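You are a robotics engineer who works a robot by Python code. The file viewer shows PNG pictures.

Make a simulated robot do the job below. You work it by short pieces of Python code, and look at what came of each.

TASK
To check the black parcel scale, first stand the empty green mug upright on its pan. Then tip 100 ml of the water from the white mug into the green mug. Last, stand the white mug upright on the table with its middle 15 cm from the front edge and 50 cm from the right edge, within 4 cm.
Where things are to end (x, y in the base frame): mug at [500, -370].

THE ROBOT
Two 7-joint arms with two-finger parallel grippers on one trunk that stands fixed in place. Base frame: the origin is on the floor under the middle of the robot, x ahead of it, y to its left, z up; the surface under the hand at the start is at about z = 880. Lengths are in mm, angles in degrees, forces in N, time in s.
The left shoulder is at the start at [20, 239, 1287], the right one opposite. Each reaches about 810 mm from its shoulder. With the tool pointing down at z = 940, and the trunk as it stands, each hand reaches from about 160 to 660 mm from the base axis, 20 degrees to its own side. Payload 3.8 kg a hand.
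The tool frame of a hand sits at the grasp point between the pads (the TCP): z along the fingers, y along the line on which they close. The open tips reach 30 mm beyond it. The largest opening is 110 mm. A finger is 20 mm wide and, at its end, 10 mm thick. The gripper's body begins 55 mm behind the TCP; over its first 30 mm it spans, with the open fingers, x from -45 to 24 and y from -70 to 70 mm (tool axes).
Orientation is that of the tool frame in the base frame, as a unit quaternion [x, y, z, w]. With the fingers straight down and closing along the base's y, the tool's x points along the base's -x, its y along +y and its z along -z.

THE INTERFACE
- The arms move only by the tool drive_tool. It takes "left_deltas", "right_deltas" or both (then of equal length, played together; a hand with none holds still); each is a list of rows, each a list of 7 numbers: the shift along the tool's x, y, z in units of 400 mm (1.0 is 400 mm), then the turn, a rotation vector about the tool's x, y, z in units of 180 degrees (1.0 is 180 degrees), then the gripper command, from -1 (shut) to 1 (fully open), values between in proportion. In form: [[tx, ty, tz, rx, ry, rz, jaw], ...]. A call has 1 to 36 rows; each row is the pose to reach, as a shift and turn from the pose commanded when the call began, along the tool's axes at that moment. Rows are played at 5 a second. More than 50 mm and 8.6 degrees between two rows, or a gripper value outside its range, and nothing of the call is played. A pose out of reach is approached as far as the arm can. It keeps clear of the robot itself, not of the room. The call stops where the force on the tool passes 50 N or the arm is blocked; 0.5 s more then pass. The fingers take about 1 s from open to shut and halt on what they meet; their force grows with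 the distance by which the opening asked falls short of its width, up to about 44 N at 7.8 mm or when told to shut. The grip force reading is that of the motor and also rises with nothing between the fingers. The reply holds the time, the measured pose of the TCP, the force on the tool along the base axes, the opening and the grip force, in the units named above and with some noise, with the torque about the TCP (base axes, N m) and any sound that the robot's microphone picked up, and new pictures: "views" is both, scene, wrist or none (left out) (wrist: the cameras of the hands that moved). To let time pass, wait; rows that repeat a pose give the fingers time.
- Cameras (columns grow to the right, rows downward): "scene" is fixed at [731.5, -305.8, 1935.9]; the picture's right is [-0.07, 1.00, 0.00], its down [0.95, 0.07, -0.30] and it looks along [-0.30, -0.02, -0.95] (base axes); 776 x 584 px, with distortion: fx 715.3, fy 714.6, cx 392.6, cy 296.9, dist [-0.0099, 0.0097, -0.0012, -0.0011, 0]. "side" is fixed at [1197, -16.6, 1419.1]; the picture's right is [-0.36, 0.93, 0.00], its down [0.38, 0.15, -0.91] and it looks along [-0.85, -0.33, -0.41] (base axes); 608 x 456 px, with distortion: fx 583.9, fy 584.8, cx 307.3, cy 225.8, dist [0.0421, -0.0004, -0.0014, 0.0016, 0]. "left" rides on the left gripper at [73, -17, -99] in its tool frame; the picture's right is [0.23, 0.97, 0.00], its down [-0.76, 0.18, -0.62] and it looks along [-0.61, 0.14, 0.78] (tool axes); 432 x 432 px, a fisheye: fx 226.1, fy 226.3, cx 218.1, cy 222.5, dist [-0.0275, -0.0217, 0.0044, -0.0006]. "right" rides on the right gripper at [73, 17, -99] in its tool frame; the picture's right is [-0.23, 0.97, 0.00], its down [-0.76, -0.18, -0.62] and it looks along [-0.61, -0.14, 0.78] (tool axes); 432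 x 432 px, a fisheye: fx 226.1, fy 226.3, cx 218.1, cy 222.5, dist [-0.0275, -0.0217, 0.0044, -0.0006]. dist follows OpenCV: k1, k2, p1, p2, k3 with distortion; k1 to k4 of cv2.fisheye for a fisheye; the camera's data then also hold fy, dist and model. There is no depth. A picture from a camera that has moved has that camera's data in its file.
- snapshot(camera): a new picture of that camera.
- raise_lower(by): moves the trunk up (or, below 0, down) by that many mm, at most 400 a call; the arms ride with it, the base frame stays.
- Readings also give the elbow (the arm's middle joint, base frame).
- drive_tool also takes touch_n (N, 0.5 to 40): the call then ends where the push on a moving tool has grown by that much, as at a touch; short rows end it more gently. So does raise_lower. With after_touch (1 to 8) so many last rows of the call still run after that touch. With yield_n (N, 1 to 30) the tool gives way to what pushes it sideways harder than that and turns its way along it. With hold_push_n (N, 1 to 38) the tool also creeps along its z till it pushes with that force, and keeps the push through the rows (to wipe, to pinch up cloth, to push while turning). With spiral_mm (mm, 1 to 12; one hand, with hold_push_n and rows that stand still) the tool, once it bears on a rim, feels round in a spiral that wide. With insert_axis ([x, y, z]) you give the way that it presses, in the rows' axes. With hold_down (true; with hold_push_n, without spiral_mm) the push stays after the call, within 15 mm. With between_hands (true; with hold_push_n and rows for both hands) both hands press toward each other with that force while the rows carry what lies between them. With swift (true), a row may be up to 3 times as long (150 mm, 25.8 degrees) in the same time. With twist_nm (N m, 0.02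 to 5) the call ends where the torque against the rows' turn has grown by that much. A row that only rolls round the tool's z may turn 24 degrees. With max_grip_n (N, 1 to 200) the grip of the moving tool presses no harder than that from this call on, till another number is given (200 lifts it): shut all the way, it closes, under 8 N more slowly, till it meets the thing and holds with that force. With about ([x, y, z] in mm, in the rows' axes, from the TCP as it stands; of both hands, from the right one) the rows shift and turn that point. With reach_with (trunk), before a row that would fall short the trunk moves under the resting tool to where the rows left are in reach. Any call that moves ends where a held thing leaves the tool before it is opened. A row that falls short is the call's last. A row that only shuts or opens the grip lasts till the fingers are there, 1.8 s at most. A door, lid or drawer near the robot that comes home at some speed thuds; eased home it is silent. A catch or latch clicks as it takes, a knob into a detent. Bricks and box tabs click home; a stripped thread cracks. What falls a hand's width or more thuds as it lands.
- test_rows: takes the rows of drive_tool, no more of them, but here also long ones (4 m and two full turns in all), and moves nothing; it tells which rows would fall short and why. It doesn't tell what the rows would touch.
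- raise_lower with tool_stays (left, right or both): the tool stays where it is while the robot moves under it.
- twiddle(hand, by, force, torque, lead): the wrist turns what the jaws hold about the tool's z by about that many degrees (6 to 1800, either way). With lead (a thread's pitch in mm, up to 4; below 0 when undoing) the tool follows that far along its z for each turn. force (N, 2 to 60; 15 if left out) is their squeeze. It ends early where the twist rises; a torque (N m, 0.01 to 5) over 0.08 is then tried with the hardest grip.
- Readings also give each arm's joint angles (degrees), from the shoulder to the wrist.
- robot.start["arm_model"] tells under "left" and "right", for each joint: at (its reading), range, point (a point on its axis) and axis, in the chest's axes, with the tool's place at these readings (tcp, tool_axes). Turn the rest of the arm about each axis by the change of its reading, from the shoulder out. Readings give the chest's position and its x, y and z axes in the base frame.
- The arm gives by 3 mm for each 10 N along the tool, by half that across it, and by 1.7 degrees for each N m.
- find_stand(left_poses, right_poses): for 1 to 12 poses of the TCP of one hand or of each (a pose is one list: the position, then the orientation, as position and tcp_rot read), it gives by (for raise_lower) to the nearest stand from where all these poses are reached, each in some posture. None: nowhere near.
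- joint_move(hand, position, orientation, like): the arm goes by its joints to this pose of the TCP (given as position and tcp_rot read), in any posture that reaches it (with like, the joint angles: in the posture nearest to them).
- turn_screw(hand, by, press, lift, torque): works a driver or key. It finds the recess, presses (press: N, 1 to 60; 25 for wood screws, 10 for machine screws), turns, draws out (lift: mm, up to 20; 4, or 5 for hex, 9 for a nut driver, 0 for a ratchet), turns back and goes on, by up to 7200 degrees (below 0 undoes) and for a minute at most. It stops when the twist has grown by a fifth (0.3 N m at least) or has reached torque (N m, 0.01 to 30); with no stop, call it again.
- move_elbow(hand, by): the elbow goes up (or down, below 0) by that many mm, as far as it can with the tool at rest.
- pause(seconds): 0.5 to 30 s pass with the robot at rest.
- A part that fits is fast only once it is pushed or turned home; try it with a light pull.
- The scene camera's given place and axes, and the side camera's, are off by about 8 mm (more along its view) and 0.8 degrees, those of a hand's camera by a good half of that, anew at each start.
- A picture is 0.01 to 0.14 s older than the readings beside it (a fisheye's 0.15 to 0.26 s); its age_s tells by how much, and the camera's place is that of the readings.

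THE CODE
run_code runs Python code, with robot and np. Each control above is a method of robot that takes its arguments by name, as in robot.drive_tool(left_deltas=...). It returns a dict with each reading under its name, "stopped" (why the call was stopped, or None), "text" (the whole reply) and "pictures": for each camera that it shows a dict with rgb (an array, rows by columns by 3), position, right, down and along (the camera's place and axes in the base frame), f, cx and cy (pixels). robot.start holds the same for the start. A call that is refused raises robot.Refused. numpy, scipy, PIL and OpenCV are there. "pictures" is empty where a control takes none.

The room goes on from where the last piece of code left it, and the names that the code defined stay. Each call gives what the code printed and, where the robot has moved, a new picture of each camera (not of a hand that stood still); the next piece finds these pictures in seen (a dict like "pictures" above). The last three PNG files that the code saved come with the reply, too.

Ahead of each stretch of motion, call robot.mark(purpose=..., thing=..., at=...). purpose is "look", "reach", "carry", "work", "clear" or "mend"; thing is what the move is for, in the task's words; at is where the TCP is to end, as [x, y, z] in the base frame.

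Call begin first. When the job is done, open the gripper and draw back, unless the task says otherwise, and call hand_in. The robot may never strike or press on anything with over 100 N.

Request:
begin()

```text
The code runs in /workdir/runs/start0.
t: 0.0
left_position: [417.4, -55.9, 1223.8]
left_tcp_rot: [-0.001, 1.0, 0.0, 0.0]
left_contact_force: [0.7, 0.3, 0.3]
left_torque: [-0.03, 0.0, -0.02]
left_grip_width: 109.9
left_grip_force: 0.1
left_joint angles: [96.9, 1.9, -75.8, 80.6, 94.7, -105.3, 80.2]
left_elbow: [338.5, 219.8, 1332.7]
right_position: [274.0, -397.8, 1293.0]
right_tcp_rot: [0.0, 1.0, -0.001, 0.001]
right_contact_force: [0.7, 0.6, 0.0]
right_torque: [-0.01, 0.01, -0.01]
right_grip_width: 110.0
right_grip_force: 0.0
right_joint angles: [11.7, 108.2, 16.2, 121.0, -59.4, 103.5, -144.6]
right_elbow: [24.3, -543.6, 1397.4]
trunk travel left (down, up): [-384.0, 186.0]
chest position: [0.0, 0.0, 1287.2]
chest axes: [[1.0, 0.0, 0.0], [0.0, 1.0, 0.0], [0.0, 0.0, 1.0]]
at 0 s; pictures: scene, right, left, side
```

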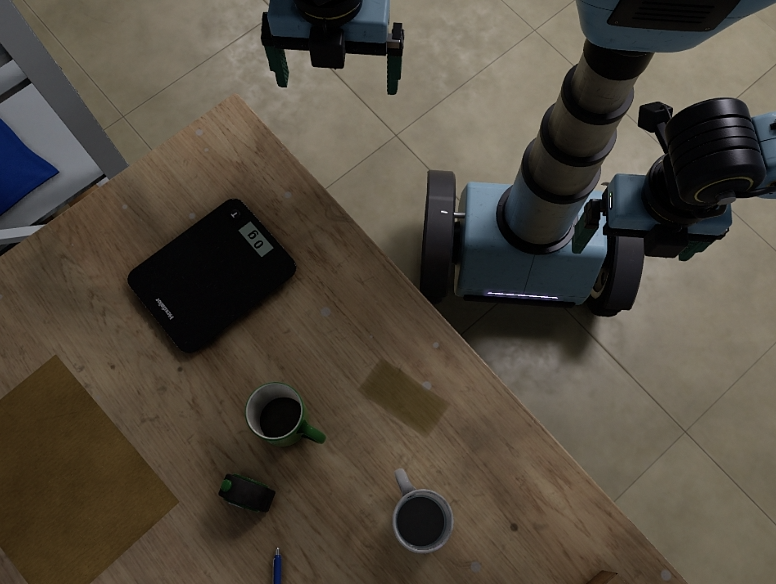

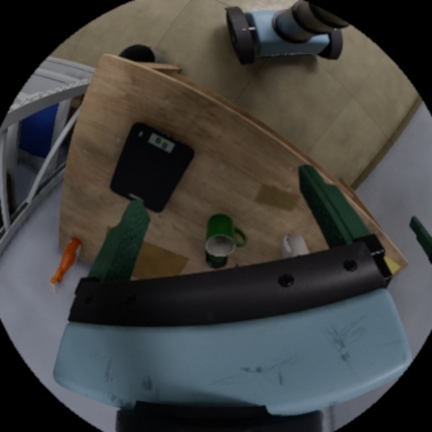

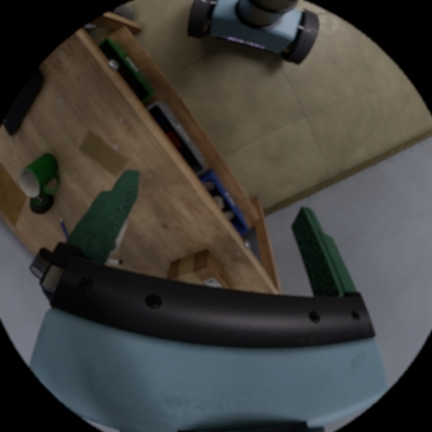

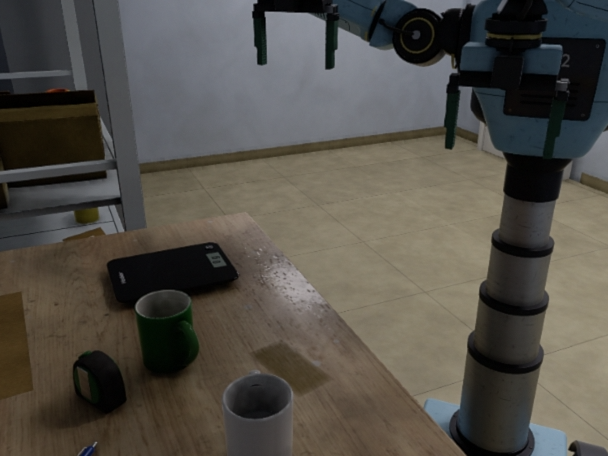

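```python
import numpy as np, cv2
from PIL import Image
S=robot.start
print(S.keys())
for k,v in S['pictures'].items():
    print(k,{a:(b if a!='rgb' else b.shape) for a,b in v.items()})
print(S['arm_model'])
def save(rgb,name,box=None,sc=1,gain=1.0,gamma=1.0):
    im=np.asarray(rgb).astype(np.float32)
    if box: im=im[box[1]:box[3],box[0]:box[2]]
    im=255*np.clip(im*gain/255,0,1)**gamma
    im=im.astype(np.uint8)
    if sc!=1: im=cv2.resize(im,None,fx=sc,fy=sc,interpolation=cv2.INTER_CUBIC)
    Image.fromarray(im).save(name)
P=S['pictures']
save(P['scene']['rgb'],'a.png',(200,350,500,584),4,1.3,0.7)
save(P['side']['rgb'],'b.png',(60,220,360,456),4,1.3,0.7)
save(P['scene']['rgb'],'c.png',(100,170,330,380),4,1.3,0.7)
```

```text
dict_keys(['stopped', 'text', 't', 'left_position', 'left_tcp_rot', 'left_contact_force', 'left_torque', 'left_grip_width', 'left_grip_force', 'left_joint angles', 'left_elbow', 'right_position', 'right_tcp_rot', 'right_contact_force', 'right_torque', 'right_grip_width', 'right_grip_force', 'right_joint angles', 'right_elbow', 'trunk travel left (down, up)', 'chest position', 'chest axes', 'pictures', 'arm_model'])
scene {'position': array([ 731.5, -305.8, 1935.9]), 'right': array([-0.0745,  0.9972,  0.    ]), 'down': array([ 0.9499,  0.0709, -0.3043]), 'along': array([-0.3034, -0.0227, -0.9526]), 'f': 715.3, 'cx': 392.6, 'cy': 296.9, 'fy': 714.6, 'dist': array([-0.0099,  0.0097, -0.0012, -0.0011,  0.    ]), 'model': 'radial', 'age_s': 0.143, 'rgb': (584, 776, 3)}
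right {'position': array([ 200.4, -379.8, 1390.9]), 'right': array([ 0.2269,  0.9739, -0.0011]), 'down': array([ 0.7615, -0.1767,  0.6236]), 'along': array([ 0.6072, -0.1424, -0.7817]), 'f': 226.1, 'cx': 218.1, 'cy': 222.5, 'fy': 226.3, 'dist': array([-0.0275, -0.0217,  0.0044, -0.0006]), 'model': 'fisheye', 'age_s': 0.182, 'rgb': (432, 432, 3)}
left {'position': array([ 344.8,  -73.8, 1323.2]), 'right': array([-2.278e-01,  9.737e-01, -2.000e-04]), 'down': array([0.7627, 0.1785, 0.6216]), 'along': array([ 0.6053,  0.1414, -0.7833]), 'f': 226.1, 'cx': 218.1, 'cy': 222.5, 'fy': 226.3, 'dist': array([-0.0275, -0.0217,  0.0044, -0.0006]), 'model': 'fisheye', 'age_s': 0.167, 'rgb': (432, 432, 3)}
side {'position': array([1197. ,  -16.6, 1419.1]), 'right': array([-0.3619,  0.9322,  0.    ]), 'down': array([ 0.3823,  0.1484, -0.912 ]), 'along': array([-0.8502, -0.3301, -0.4101]), 'f': 583.9, 'cx': 307.3, 'cy': 225.8, 'fy': 584.8, 'dist': array([ 0.0421, -0.0004, -0.0014,  0.0016,  0.    ]), 'model': 'radial', 'age_s': 0.128, 'rgb': (456, 608, 3)}
{'left': {'at': [96.92, 1.94, -75.83, 80.58, 94.67, -105.27, 80.19], 'range': [[-66.0, 170.0], [-23.0, 147.0], [-147.0, 147.0], [2.0, 144.0], [-164.0, 164.0], [-115.0, 115.0], [-172.0, 172.0]], 'point': [[20.0, 169.8, 0.0], [20.0, 238.8, 0.0], [116.0, 242.1, 11.6], [340.0, 221.1, 46.1], [384.7, 136.3, 73.5], [418.1, -56.1, 126.8], [418.1, -56.1, 71.8]], 'axis': [[0.0, -1.0, 0.0], [-0.1204, 0.0, 0.9927], [-0.9922, -0.0339, -0.1203], [0.125, -0.2447, -0.9615], [-0.1655, 0.9504, -0.2634], [-0.9852, -0.1715, 0.0002], [0.0002, 0.0001, 1.0]], 'slides': [False, False, False, False, False, False, False], 'tcp': [418.1, -56.1, -63.2], 'tool_axes': [[-1.0, -0.0012, 0.0002], [-0.0012, 1.0, -0.0001], [-0.0002, -0.0001, -1.0]]}, 'right': {'at': [11.74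, 108.17, 16.21, 120.95, -59.35, 103.49, -144.62], 'range': [[-66.0, 170.0], [-23.0, 147.0], [-147.0, 147.0], [2.0, 144.0], [-164.0, 164.0], [-115.0, 115.0], [-172.0, 172.0]], 'point': [[20.0, -169.8, 0.0], [20.0, -238.8, 0.0], [13.9, -330.7, 29.5], [25.8, -542.6, 111.9], [113.1, -511.7, 148.8], [273.5, -397.7, 196.0], [273.5, -397.7, 141.0]], 'axis': [[0.0, -1.0, 0.0], [-0.9791, 0.0, -0.2035], [-0.0635, -0.9501, 0.3054], [-0.4589, 0.2995, 0.8365], [0.7927, 0.5633, 0.2332], [-0.5792, 0.8152, -0.0003], [0.0001, -0.0002, -1.0]], 'slides': [False, False, False, False, False, False, False], 'tcp': [273.5, -397.7, 6.0], 'tool_axes': [[-1.0, -0.0002, -0.0001], [-0.0002, 1.0, -0.0002], [0.0001, -0.0002, -1.0]]}}
at 0 s; pictures: a.png, b.png, c.png
```

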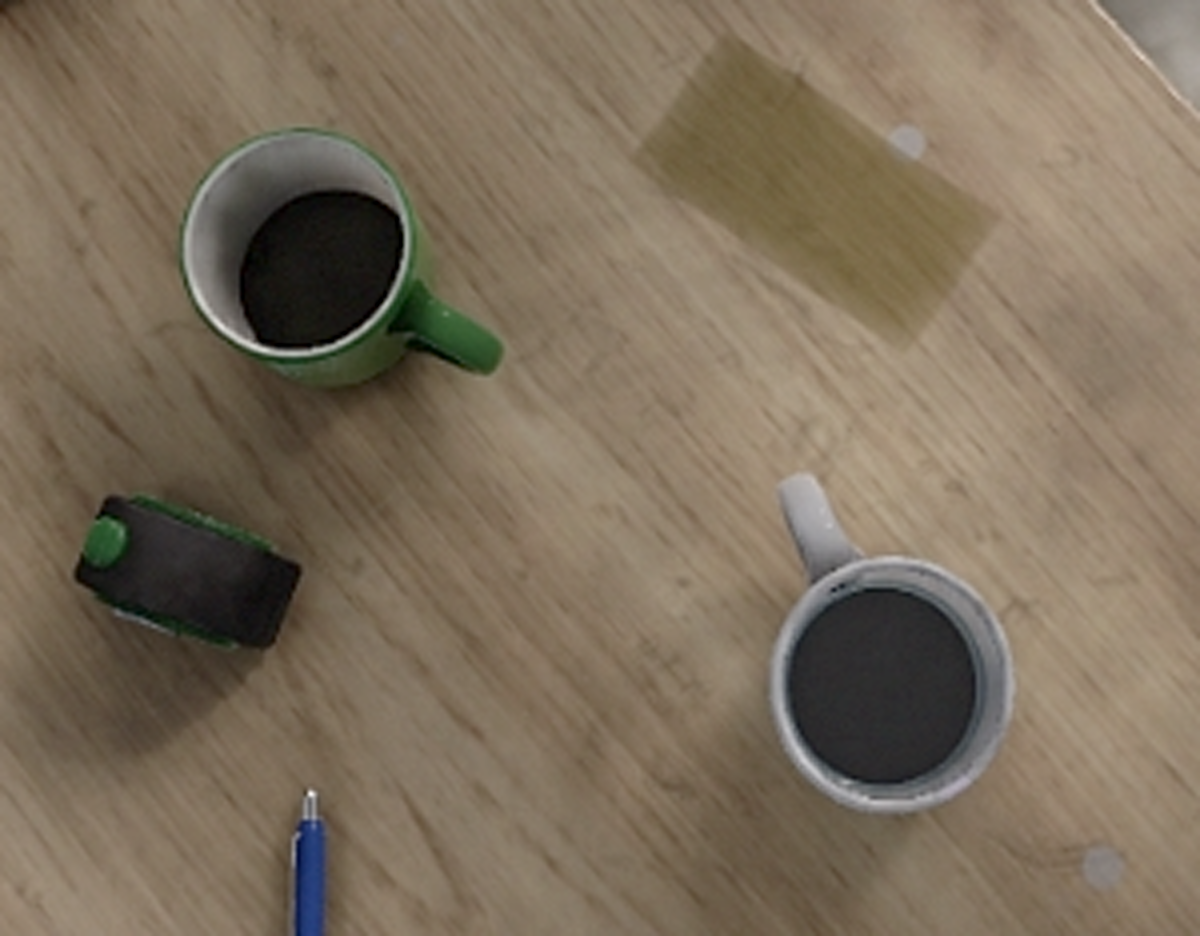

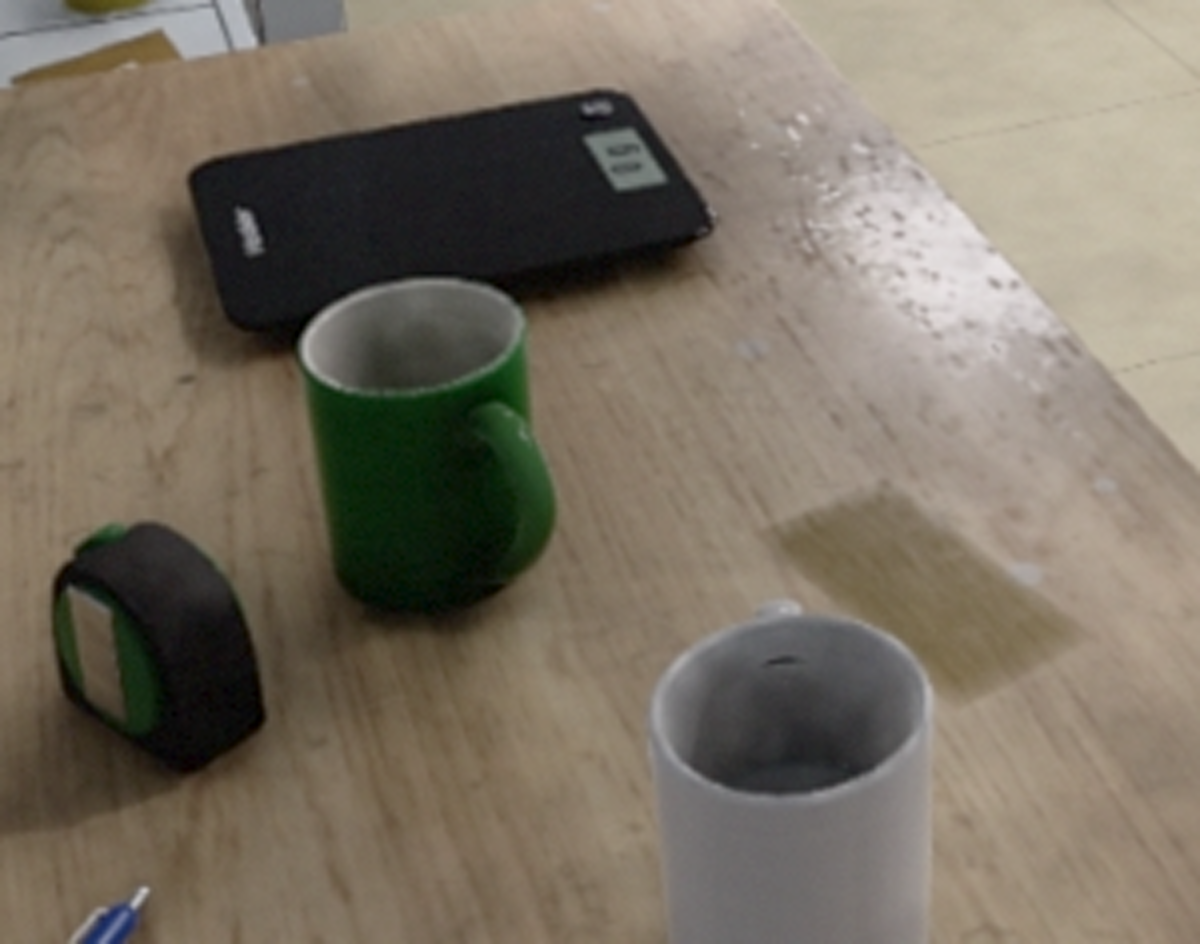

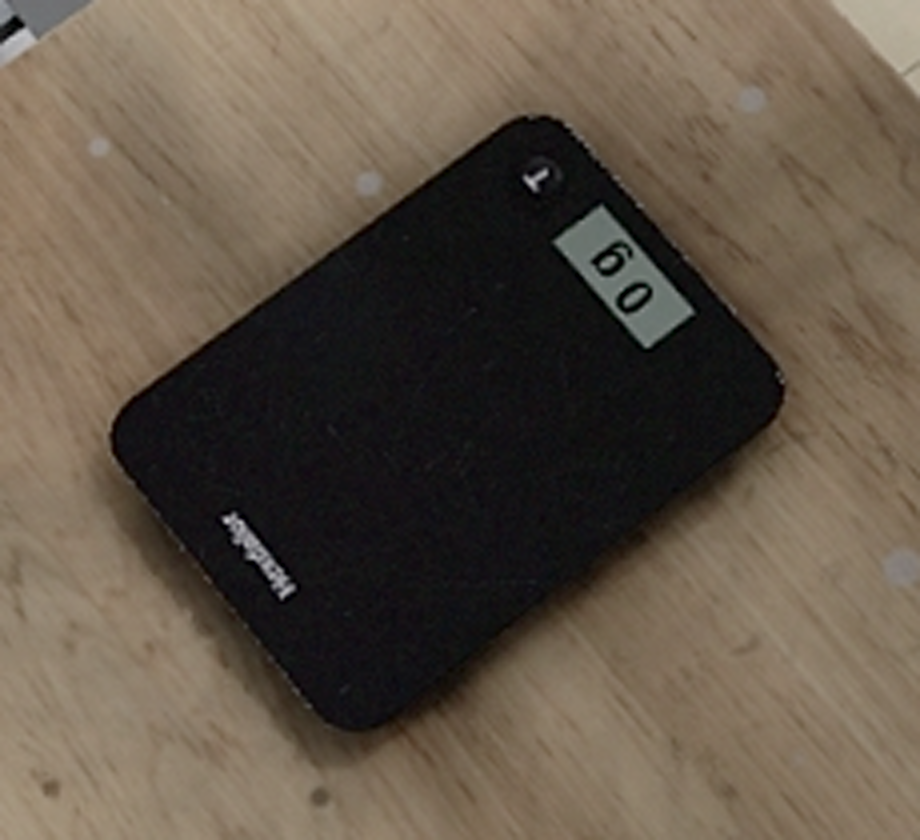

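```python
from scipy.spatial.transform import Rotation as Rot
from scipy.optimize import least_squares
np.set_printoptions(precision=2,suppress=True,linewidth=150)
def camR(c): return np.array([c['right'],c['down'],c['along']])
def camK(c): return np.array([[c['f'],0,c['cx']],[0,c['fy'],c['cy']],[0,0,1.]])
def proj(c,X):
    X=np.atleast_2d(np.asarray(X,float)); Y=(X-c['position'])@camR(c).T
    if c['model']=='fisheye':
        r=np.hypot(Y[:,0],Y[:,1]); th=np.arctan2(r,Y[:,2]); k=c['dist']
        td=th*(1+k[0]*th**2+k[1]*th**4+k[2]*th**6+k[3]*th**8)
        s=td/np.maximum(r,1e-9)
        return np.stack([c['f']*Y[:,0]*s+c['cx'],c['fy']*Y[:,1]*s+c['cy']],1)
    p,_=cv2.projectPoints(Y.reshape(-1,1,3),np.zeros(3),np.zeros(3),camK(c),np.array(c['dist']))
    return p.reshape(-1,2)
def ray(c,uv):
    uv=np.asarray(uv,float).reshape(-1,1,2)
    if c['model']=='fisheye':
        x=(uv[:,0,0]-c['cx'])/c['f'];y=(uv[:,0,1]-c['cy'])/c['fy'];td=np.hypot(x,y);th=td.copy();k=c['dist']
        for i in range(30):
            th=td/(1+k[0]*th**2+k[1]*th**4+k[2]*th**6+k[3]*th**8)
        d=np.stack([np.sin(th)*x/td,np.sin(th)*y/td,np.cos(th)],1)
    else:
        n=cv2.undistortPoints(uv,camK(c),np.array(c['dist'])).reshape(-1,2)
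        d=np.c_[n,np.ones(len(n))]
    d=d@camR(c); return d/np.linalg.norm(d,axis=1)[:,None]
def onz(c,uv,z):
    d=ray(c,uv); return c['position']+d*((z-c['position'][2])/d[:,2])[:,None]
def tri(obs):
    A=np.zeros((3,3));b=np.zeros(3)
    for c,uv in obs:
        d=ray(c,uv)[0];M=np.eye(3)-np.outer(d,d);A+=M;b+=M@c['position']
    X=np.linalg.solve(A,b)
    return X,[float(np.linalg.norm(np.cross(X-c['position'],ray(c,uv)[0]))) for c,uv in obs]
sc,sd=P['scene'],P['side']
def A_(u,v): return (200+(u+.5)/4-.5,350+(v+.5)/4-.5)
def B_(u,v): return (60+(u+.5)/4-.5,220+(v+.5)/4-.5)
def C_(u,v): return (100+(u+.5)/4-.5,170+(v+.5)/4-.5)
pairs={'tape1':(A_(730,31),B_(885,482)),'tape2':(A_(632,158),B_(762,530)),'tape3':(A_(1001,215),B_(1088,636)),'tape4':(A_(903,350),B_(958,704)),
'dot':(A_(906,141),B_(1027,573)),'dot2':(C_(902,567),B_(750,349)),'corner':((233,92),(247,212)),
'T':(C_(540,178),B_(597,105)),'disp1':(C_(553,241),B_(584,137)),'disp2':(C_(603,205),B_(632,128)),'disp3':(C_(696,313),B_(667,182)),'disp4':(C_(647,349),B_(617,191)),
'logo':(C_(260,555),B_(247,231)),'grim':(A_(298,245),B_(413,336)),'wrim':(A_(892,684),B_(792,707)),'pen':(A_(311,791),B_(146,889)),'dot3':(C_(369,184),B_(482,55))}
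for k,(a,b) in pairs.items(): print(k,tri([(sc,a),(sd,b)]),onz(sc,a,880))
save(P['right']['rgb'],'a.png',(40,30,330,290),4,1.3,0.7)
save(P['left']['rgb'],'b.png',(0,30,290,300),4,1.3,0.7)
```

```text
tape1 (array([ 488.95, -338.52,  869.74]), [1.5646561897251126, 1.5646561897252134]) [[ 492.02 -339.58  880.  ]]
tape2 (array([ 540.1 , -369.63,  873.21]), [3.3572891800777374, 3.357289180077697]) [[ 542.98 -372.12  880.  ]]
tape3 (array([ 551.89, -231.68,  872.08]), [1.9998731845413202, 1.9998731845411994]) [[ 554.08 -234.05  880.  ]]
tape4 (array([ 603.45, -263.44,  872.13]), [3.8732224223307243, 3.8732224223306937]) [[ 606.14 -267.2   880.  ]]
dot (array([ 525.54, -266.95,  870.92]), [3.9265319811044552, 3.9265319811043256]) [[ 529.01 -270.8   880.  ]]
dot2 (array([ 422.93, -432.03,  871.83]), [2.0168426137212014, 2.0168426137212108]) [[ 426.3 -432.8  880. ]]
corner (array([  40.83, -627.57,  870.95]), [5.525786903749716, 5.525786903749664]) [[  49.45 -629.58  880.  ]]
T (array([ 281.12, -588.08,  897.52]), [2.175065278028972, 2.17506527802892]) [[ 274.68 -594.73  880.  ]]
disp1 (array([ 305.73, -581.01,  892.44]), [1.617539826562153, 1.617539826562107]) [[ 301.51 -585.69  880.  ]]
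disp2 (array([ 289.08, -563.3 ,  892.83]), [1.6357424523992674, 1.6357424523990065]) [[ 284.5  -567.88  880.  ]]
disp3 (array([ 331.37, -520.98,  891.49]), [1.8152862654911954, 1.8152862654911792]) [[ 327.91 -524.92  880.  ]]
disp4 (array([ 347.98, -538.41,  891.6 ]), [1.499225853614052, 1.4992258536140393]) [[ 344.51 -542.28  880.  ]]
logo (array([ 443.29, -675.48,  892.21]), [0.24027496654284597, 0.24027496654291314]) [[ 440.06 -680.    880.  ]]
grim (array([ 596.25, -475.38,  969.15]), [1.1149348800895487, 1.1149348800895775]) [[ 584.46 -492.03  880.  ]]
wrim (array([ 722.32, -264.97,  965.01]), [2.6368324876947877, 2.636832487694805]) [[ 722.92 -263.9   880.  ]]
pen (array([ 773.24, -463.8 ,  874.67]), [1.0203776458138523, 1.0203776458141056]) [[ 773.67 -463.81  880.  ]]
dot3 (array([ 298.51, -644.47,  923.33]), [4.438448012477977, 4.438448012477888]) [[ 282.44 -662.9   880.  ]]
at 0 s; pictures: a.png, b.png
```

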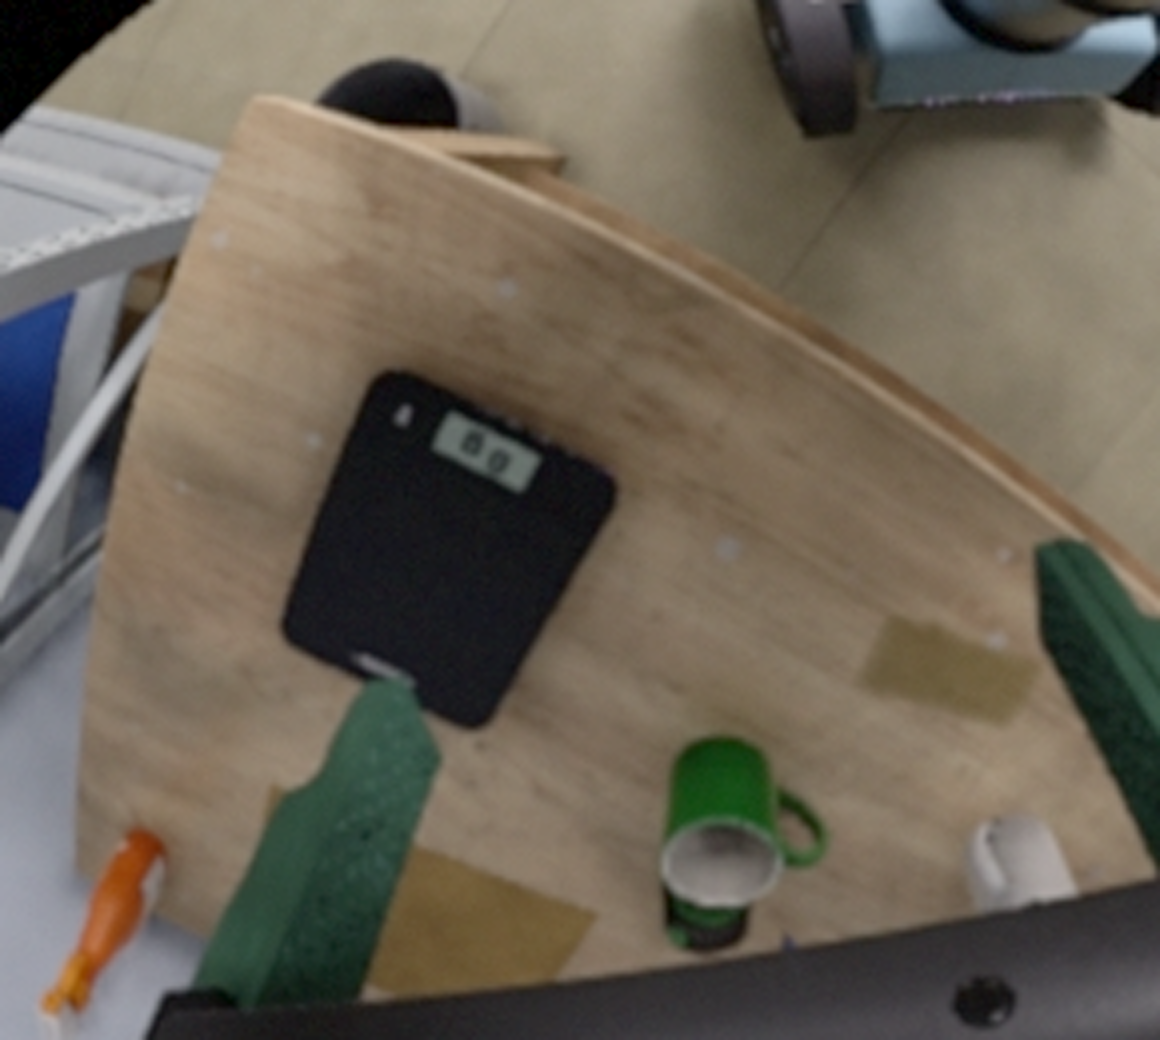

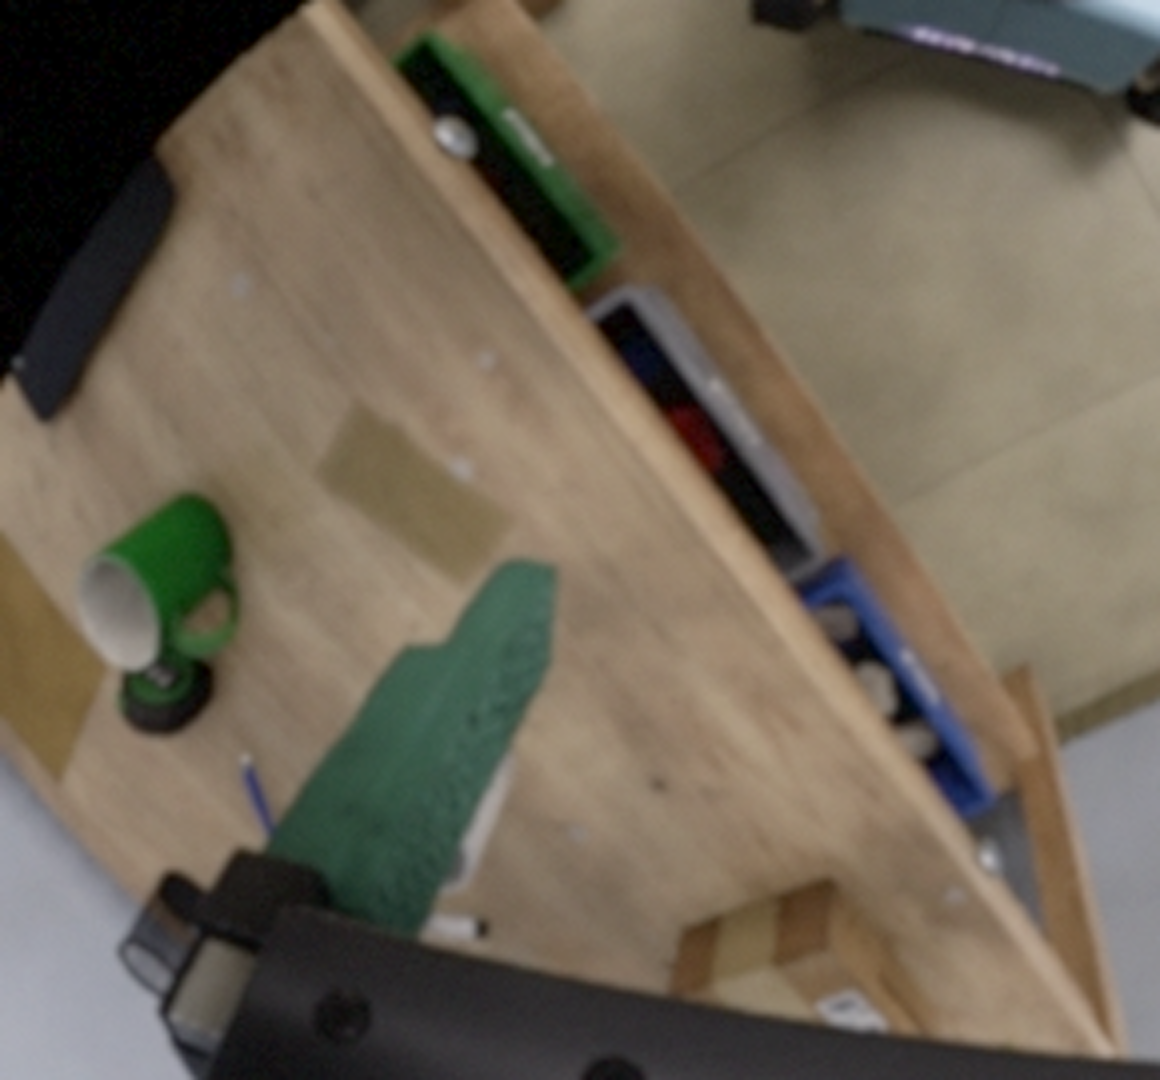

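```python
def tool(r,h): return np.array(r[h+'_position'],float),Rot.from_quat(r[h+'_tcp_rot']).as_matrix()
def overlay(c,pts,name,box,s,gain=1.3,gamma=0.7,rgb=None,rad=2):
    im=np.asarray(c['rgb'] if rgb is None else rgb).astype(np.float32)[box[1]:box[3],box[0]:box[2]]
    im=(255*np.clip(im*gain/255,0,1)**gamma).astype(np.uint8)
    im=np.ascontiguousarray(cv2.resize(im,None,fx=s,fy=s,interpolation=cv2.INTER_CUBIC))
    if pts is not None and len(pts):
        for u,v in proj(c,pts):
            cv2.circle(im,(int(round((u-box[0]+.5)*s-.5)),int(round((v-box[1]+.5)*s-.5))),rad,(255,0,0),-1)
    if name: Image.fromarray(im).save(name)
    return im
tips=[]
for h in('left','right'):
    p,R=tool(S,h)
    for sy in(-1,1):
        for x in(-10,10):
            for y in(55,65): tips.append(p+R@[x,sy*y,30])
i1=overlay(sc,tips,None,(250,0,420,110),6,1.8,0.6); i2=overlay(sc,tips,None,(560,170,730,280),6,1.8,0.6)
Image.fromarray(np.vstack([i1,i2])).save('a.png')
i1=overlay(sd,tips,None,(220,0,390,90),6,1.8,0.6); i2=overlay(sd,tips,None,(420,60,590,180),6,1.8,0.6)
Image.fromarray(np.vstack([i1,i2])).save('b.png')
```

```text
at 0 s; pictures: a.png, b.png
```

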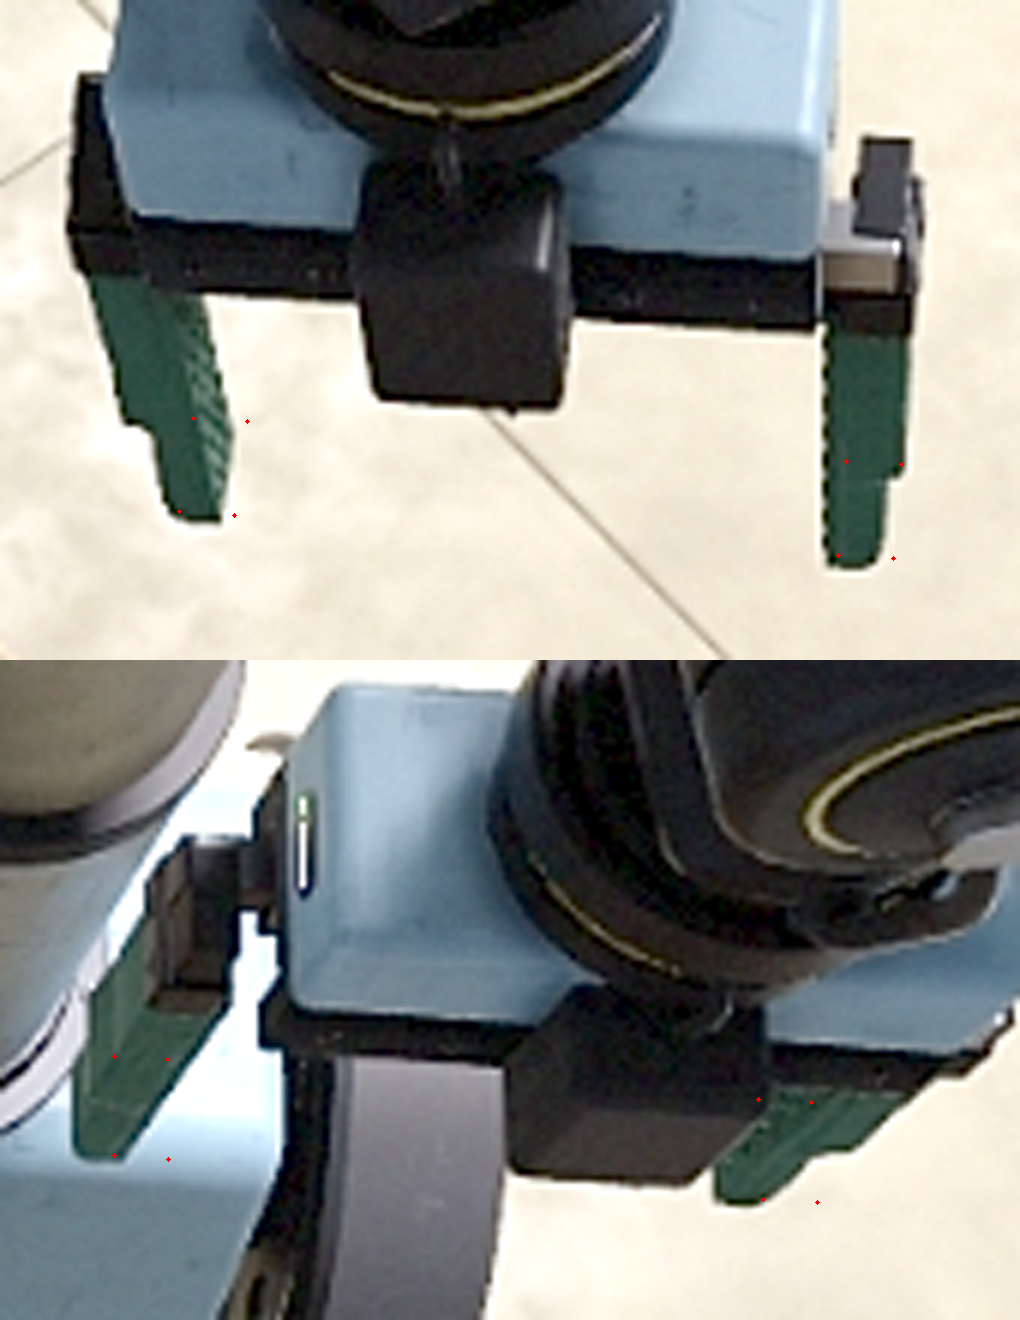

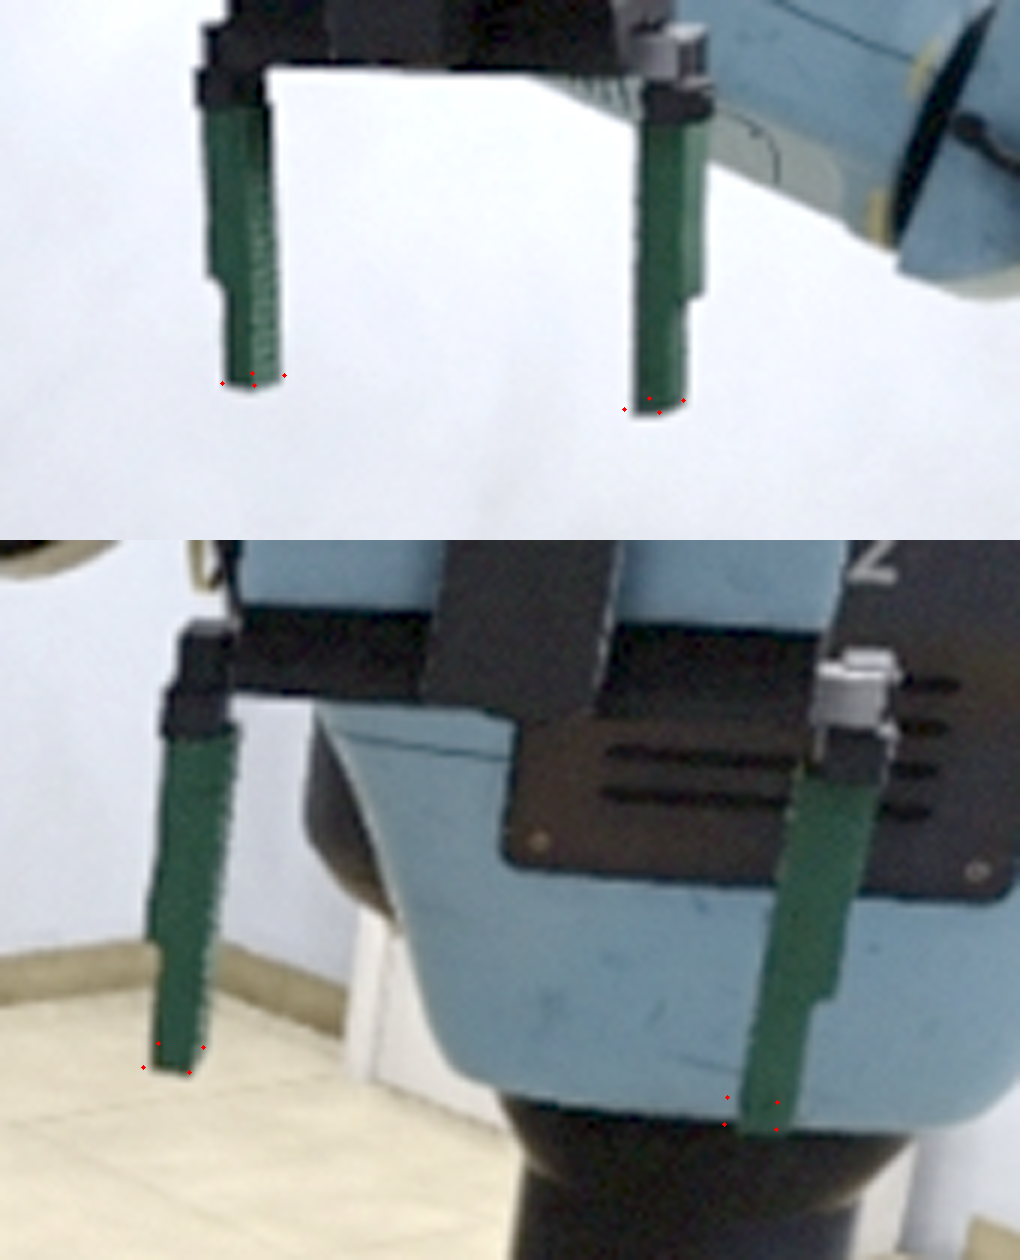

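```python
def Z(x0,y0,s): return lambda u,v:(x0+(u+.5)/s-.5,y0+(v+.5)/s-.5)
R_=Z(40,30,4);L_=Z(0,30,4)
views={'sc':('scene',sc,None),'sd':('side',sd,None),'r0':('right',P['right'],tool(S,'right')),'l0':('left',P['left'],tool(S,'left'))}
def corr(c,x):
    c=dict(c);R=camR(c)
    c['position']=c['position']+R.T@x[:3]
    R2=Rot.from_rotvec(np.radians(x[3:6])).as_matrix()@R
    c['right'],c['down'],c['along']=R2
    return c
obs={ # name:(plane, {view:uv})
'tape1':('t',dict(sc=A_(730,31),sd=B_(885,482),r0=R_(888,614),l0=L_(360,399))),
'tape2':('t',dict(sc=A_(632,158),sd=B_(762,530),r0=R_(860,682),l0=L_(315,476))),
'tape3':('t',dict(sc=A_(1001,215),sd=B_(1088,636),l0=L_(515,519))),
'tape4':('t',dict(sc=A_(903,350),sd=B_(958,704),r0=R_(1010,724),l0=L_(462,585))),
'dot':('t',dict(sc=A_(906,141),sd=B_(1027,573),r0=R_(996,639),l0=L_(461,467))),
'dot2':('t',dict(sc=C_(902,567),sd=B_(750,349),r0=R_(727,547),l0=L_(240,285))),
'dot3':('t',dict(sc=C_(369,184),r0=R_(314,439))),
'dot4':('t',dict(sc=(435,345),sd=B_(1104,485),r0=R_(1004,553),l0=L_(486,359))),
'dot5':('t',dict(sc=C_(751,99),r0=R_(507,288))),
'dot6':('t',dict(sc=C_(99,147),sd=B_(300,81),r0=R_(181,487))),
'dot7':('t',dict(sc=(199,132),sd=B_(602,8),r0=R_(219,238))),
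'dot8':('t',dict(sc=A_(1102,867),l0=L_(579,832))),
'knot':('t',dict(sc=(514,526),l0=L_(658,783))),
'knot2':('t',dict(sc=C_(319,797),sd=B_(185,379),r0=R_(478,745))),
'dot9':('t',dict(sc=(666,575),l0=L_(955,895))),
'T':(None,dict(sc=C_(540,178),sd=B_(597,105),r0=R_(402,414))),
'disp1':('s',dict(sc=C_(553,241),sd=B_(584,137),r0=R_(430,447))),
'disp2':('s',dict(sc=C_(603,205),sd=B_(632,128),r0=R_(449,411))),
'disp3':('s',dict(sc=C_(696,313),sd=B_(667,182),r0=R_(541,454))),
'disp4':('s',dict(sc=C_(647,349),sd=B_(617,191),r0=R_(523,493))),
'logo':('s',dict(sc=C_(260,555),sd=B_(247,231))),
'grim':(None,dict(sc=A_(298,245),sd=B_(413,335),r0=R_(722,861),l0=L_(121,611))),
'wrim':(None,dict(sc=A_(892,684),sd=B_(792,704))),
'pen':(None,dict(sc=A_(311,791),sd=B_(146,889),l0=L_(245,757))),
}
pr,Rr=tool(S,'right');pl,Rl=tool(S,'left')
known=[('sc',pr+Rr@[-10,-60,30],Z(250,0,6)(195,520)),('sc',pr+Rr@[-10,60,30],Z(250,0,6)(853,567)),
('sc',pl+Rl@[-10,-60,30],Z(560,170,6)(100,500)),('sc',pl+Rl@[-10,60,30],Z(560,170,6)(740,544)),
('sd',pr+Rr@[-10,-60,30],Z(220,0,6)(240,389)),('sd',pr+Rr@[-10,60,30],Z(220,0,6)(648,415)),
('sd',pl+Rl@[-10,-60,30],Z(420,60,6)(172,535)),('sd',pl+Rl@[-10,60,30],Z(420,60,6)(764,593))]
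cams=['scene','side','right','left']
def BA(verbose=True):
    names=list(obs)
    X0=np.array([tri([(views[v][1],uv) for v,uv in obs[n][1].items()])[0] for n in names])
    x0=np.r_[np.zeros(24),872,892,X0.ravel()]
    def res(x):
        cc={v:corr(views[v][1],x[6*cams.index(views[v][0]):][:6]) for v in views}
        X=x[26:].reshape(-1,3);r=[]
        for i,n in enumerate(cams):
            s=np.array([5,5,8,.5,.5,.5])*(1 if i<2 else .55); r+=list(x[6*i:6*i+6]/s)
        for n,Xi in zip(names,X):
            pl_,o=obs[n]
            if pl_: r.append((Xi[2]-x[24 if pl_=='t' else 25])/0.3)
            for v,uv in o.items(): r+=list((proj(cc[v],Xi)[0]-uv)/0.5)
        for v,Xi,uv in known: r+=list((proj(cc[v],Xi)[0]-uv)/0.8)
        return np.array(r)
    s=least_squares(res,x0,loss='soft_l1')
    cov=np.linalg.inv(s.jac.T@s.jac);sg=np.sqrt(np.diag(cov))
    if verbose:
        print('rms',np.sqrt(np.mean(s.fun**2)),np.abs(s.fun).max());print(s.x[:24].reshape(4,6));print(s.x[24:26],sg[24:26])
        for n,Xi,g in zip(names,s.x[26:].reshape(-1,3),sg[26:].reshape(-1,3)): print(n,Xi,g)
    return {n:s.x[6*i:6*i+6] for i,n in enumerate(cams)},s.x[24],s.x[25]
CX,zt,zs=BA()
def fix(name,c): return corr(c,CX[name])
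```

```text
rms 0.6641320012157401 2.8427965574672953
[[ -1.05  -0.18 -10.08   0.09  -0.39   0.23]
 [ -2.21   1.25   3.06  -0.19  -0.07   0.07]
 [ -0.28   0.85  -2.9    0.09   0.2   -0.16]
 [  0.38  -0.57  -1.4   -0.35  -0.12   0.59]]
[879.86 898.44] [1.68 1.76]
tape1 [ 496.08 -333.28  879.81] [1.68 1.24 1.7 ]
tape2 [ 545.13 -364.28  879.98] [1.5  1.29 1.71]
tape3 [ 556.62 -228.    879.93] [1.49 1.3  1.69]
tape4 [ 606.87 -259.17  879.84] [1.62 1.04 1.7 ]
dot [ 530.86 -262.85  879.83] [1.45 1.05 1.69]
dot2 [ 427.94 -427.    879.81] [1.58 1.21 1.7 ]
dot3 [ 283.97 -658.14  879.85] [2.03 1.97 1.71]
dot4 [ 467.73 -253.23  879.78] [1.54 0.95 1.69]
dot5 [ 234.44 -508.96  879.88] [2.05 1.57 1.71]
dot6 [ 276.63 -769.94  879.89] [2.13 2.3  1.71]
dot7 [ 131.2  -670.75  879.85] [2.47 2.13 1.71]
dot8 [ 782.41 -178.54  879.86] [1.7  1.24 1.71]
knot [ 724.3  -125.8   879.87] [1.63 1.2  1.71]
knot2 [ 535.6  -637.01  879.85] [1.61 1.74 1.71]
dot9 [774.29  88.69 879.89] [1.88 1.52 1.71]
T [ 285.25 -583.85  902.98] [1.99 1.73 2.05]
disp1 [ 310.39 -576.33  898.45] [1.86 1.63 1.77]
disp2 [ 293.34 -558.69  898.45] [1.87 1.57 1.77]
disp3 [ 336.09 -515.88  898.38] [1.78 1.42 1.77]
disp4 [ 353.52 -533.06  898.47] [1.88 1.46 1.77]
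logo [ 448.01 -669.26  898.44] [1.72 1.89 1.78]
grim [ 600.38 -470.38  974.53] [1.33 1.19 1.89]
wrim [ 727.3  -260.33  974.34] [1.34 1.02 1.82]
pen [ 777.9  -456.48  884.89] [1.61 1.47 2.29]
at 0 s; pictures: none, as the robot has not moved
```

```python
scf,sdf=fix('scene',sc),fix('side',sd)
def circ(c,r,z,n=60):
    a=np.linspace(0,2*np.pi,n,endpoint=False);return np.c_[c[0]+r*np.cos(a),c[1]+r*np.sin(a),np.full(n,z)]
def fitc(pts):
    s=least_squares(lambda x:np.hypot(pts[:,0]-x[0],pts[:,1]-x[1])-x[2],[*pts[:,:2].mean(0),40]);return s.x,s.fun
print(fitc(onz(scf,[A_(180,250),A_(300,127),A_(417,240),A_(298,363)],974.5)))
print(fitc(onz(scf,[A_(770,684),A_(892,556),A_(1015,684),A_(892,813)],974.5)))
print('g handle',onz(scf,[A_(497,360),A_(415,310)],935),onz(scf,[A_(420,305)],960))
print('w handle',onz(scf,[A_(797,476)],935),onz(scf,[A_(835,565)],960))
print('scale',onz(scf,[C_(535,103),C_(795,392),C_(352,745),C_(98,432)],898.5))
print('tape',onz(scf,[A_(110,495),A_(76,575)],935),onz(scf,[A_(302,568),A_(272,645)],890), tri([(scf,A_(104,540)),(sdf,B_(100,537))]))
print('table',onz(scf,[(233,92),(684,580),(0,257)],880))
G=np.array([600.4,-470.4]);W=np.array([727.3,-260.3])
pts=np.vstack([circ(G,41,974.5),circ(W,41,974.5),circ(G,41,880),circ(W,41,880),circ([500,-370],41,880)])
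overlay(scf,pts,'a.png',(200,350,500,584),4);overlay(sdf,pts,'b.png',(60,220,360,456),4);overlay(fix('right',P['right']),pts,'c.png',(180,190,330,290),8);
```

```text
(array([ 600.12, -470.13,   40.03]), array([-0.,  0., -0.,  0.]))
(array([ 727.03, -260.35,   39.86]), array([-0.09,  0.09, -0.09,  0.09]))
g handle [[ 629.63 -402.86  935.  ]
 [ 614.61 -433.28  935.  ]] [[ 615.76 -428.64  960.  ]]
w handle [[ 661.04 -295.71  935.  ]] [[ 690.81 -281.2   960.  ]]
scale [[ 251.66 -591.66  898.5 ]
 [ 366.02 -473.54  898.5 ]
 [ 518.57 -622.02  898.5 ]
 [ 403.73 -739.61  898.5 ]]
tape [[ 685.54 -530.39  935.  ]
 [ 712.81 -538.06  935.  ]] [[ 703.25 -468.63  890.  ]
 [ 730.26 -475.89  890.  ]] (array([ 700.84, -528.76,  941.91]), [0.03845184881566154, 0.038451848815744386])
table [[  49.73 -625.22  880.  ]
 [ 778.87  113.69  880.  ]
 [ 379.35 -949.31  880.  ]]
at 0 s; pictures: a.png, b.png, c.png
```

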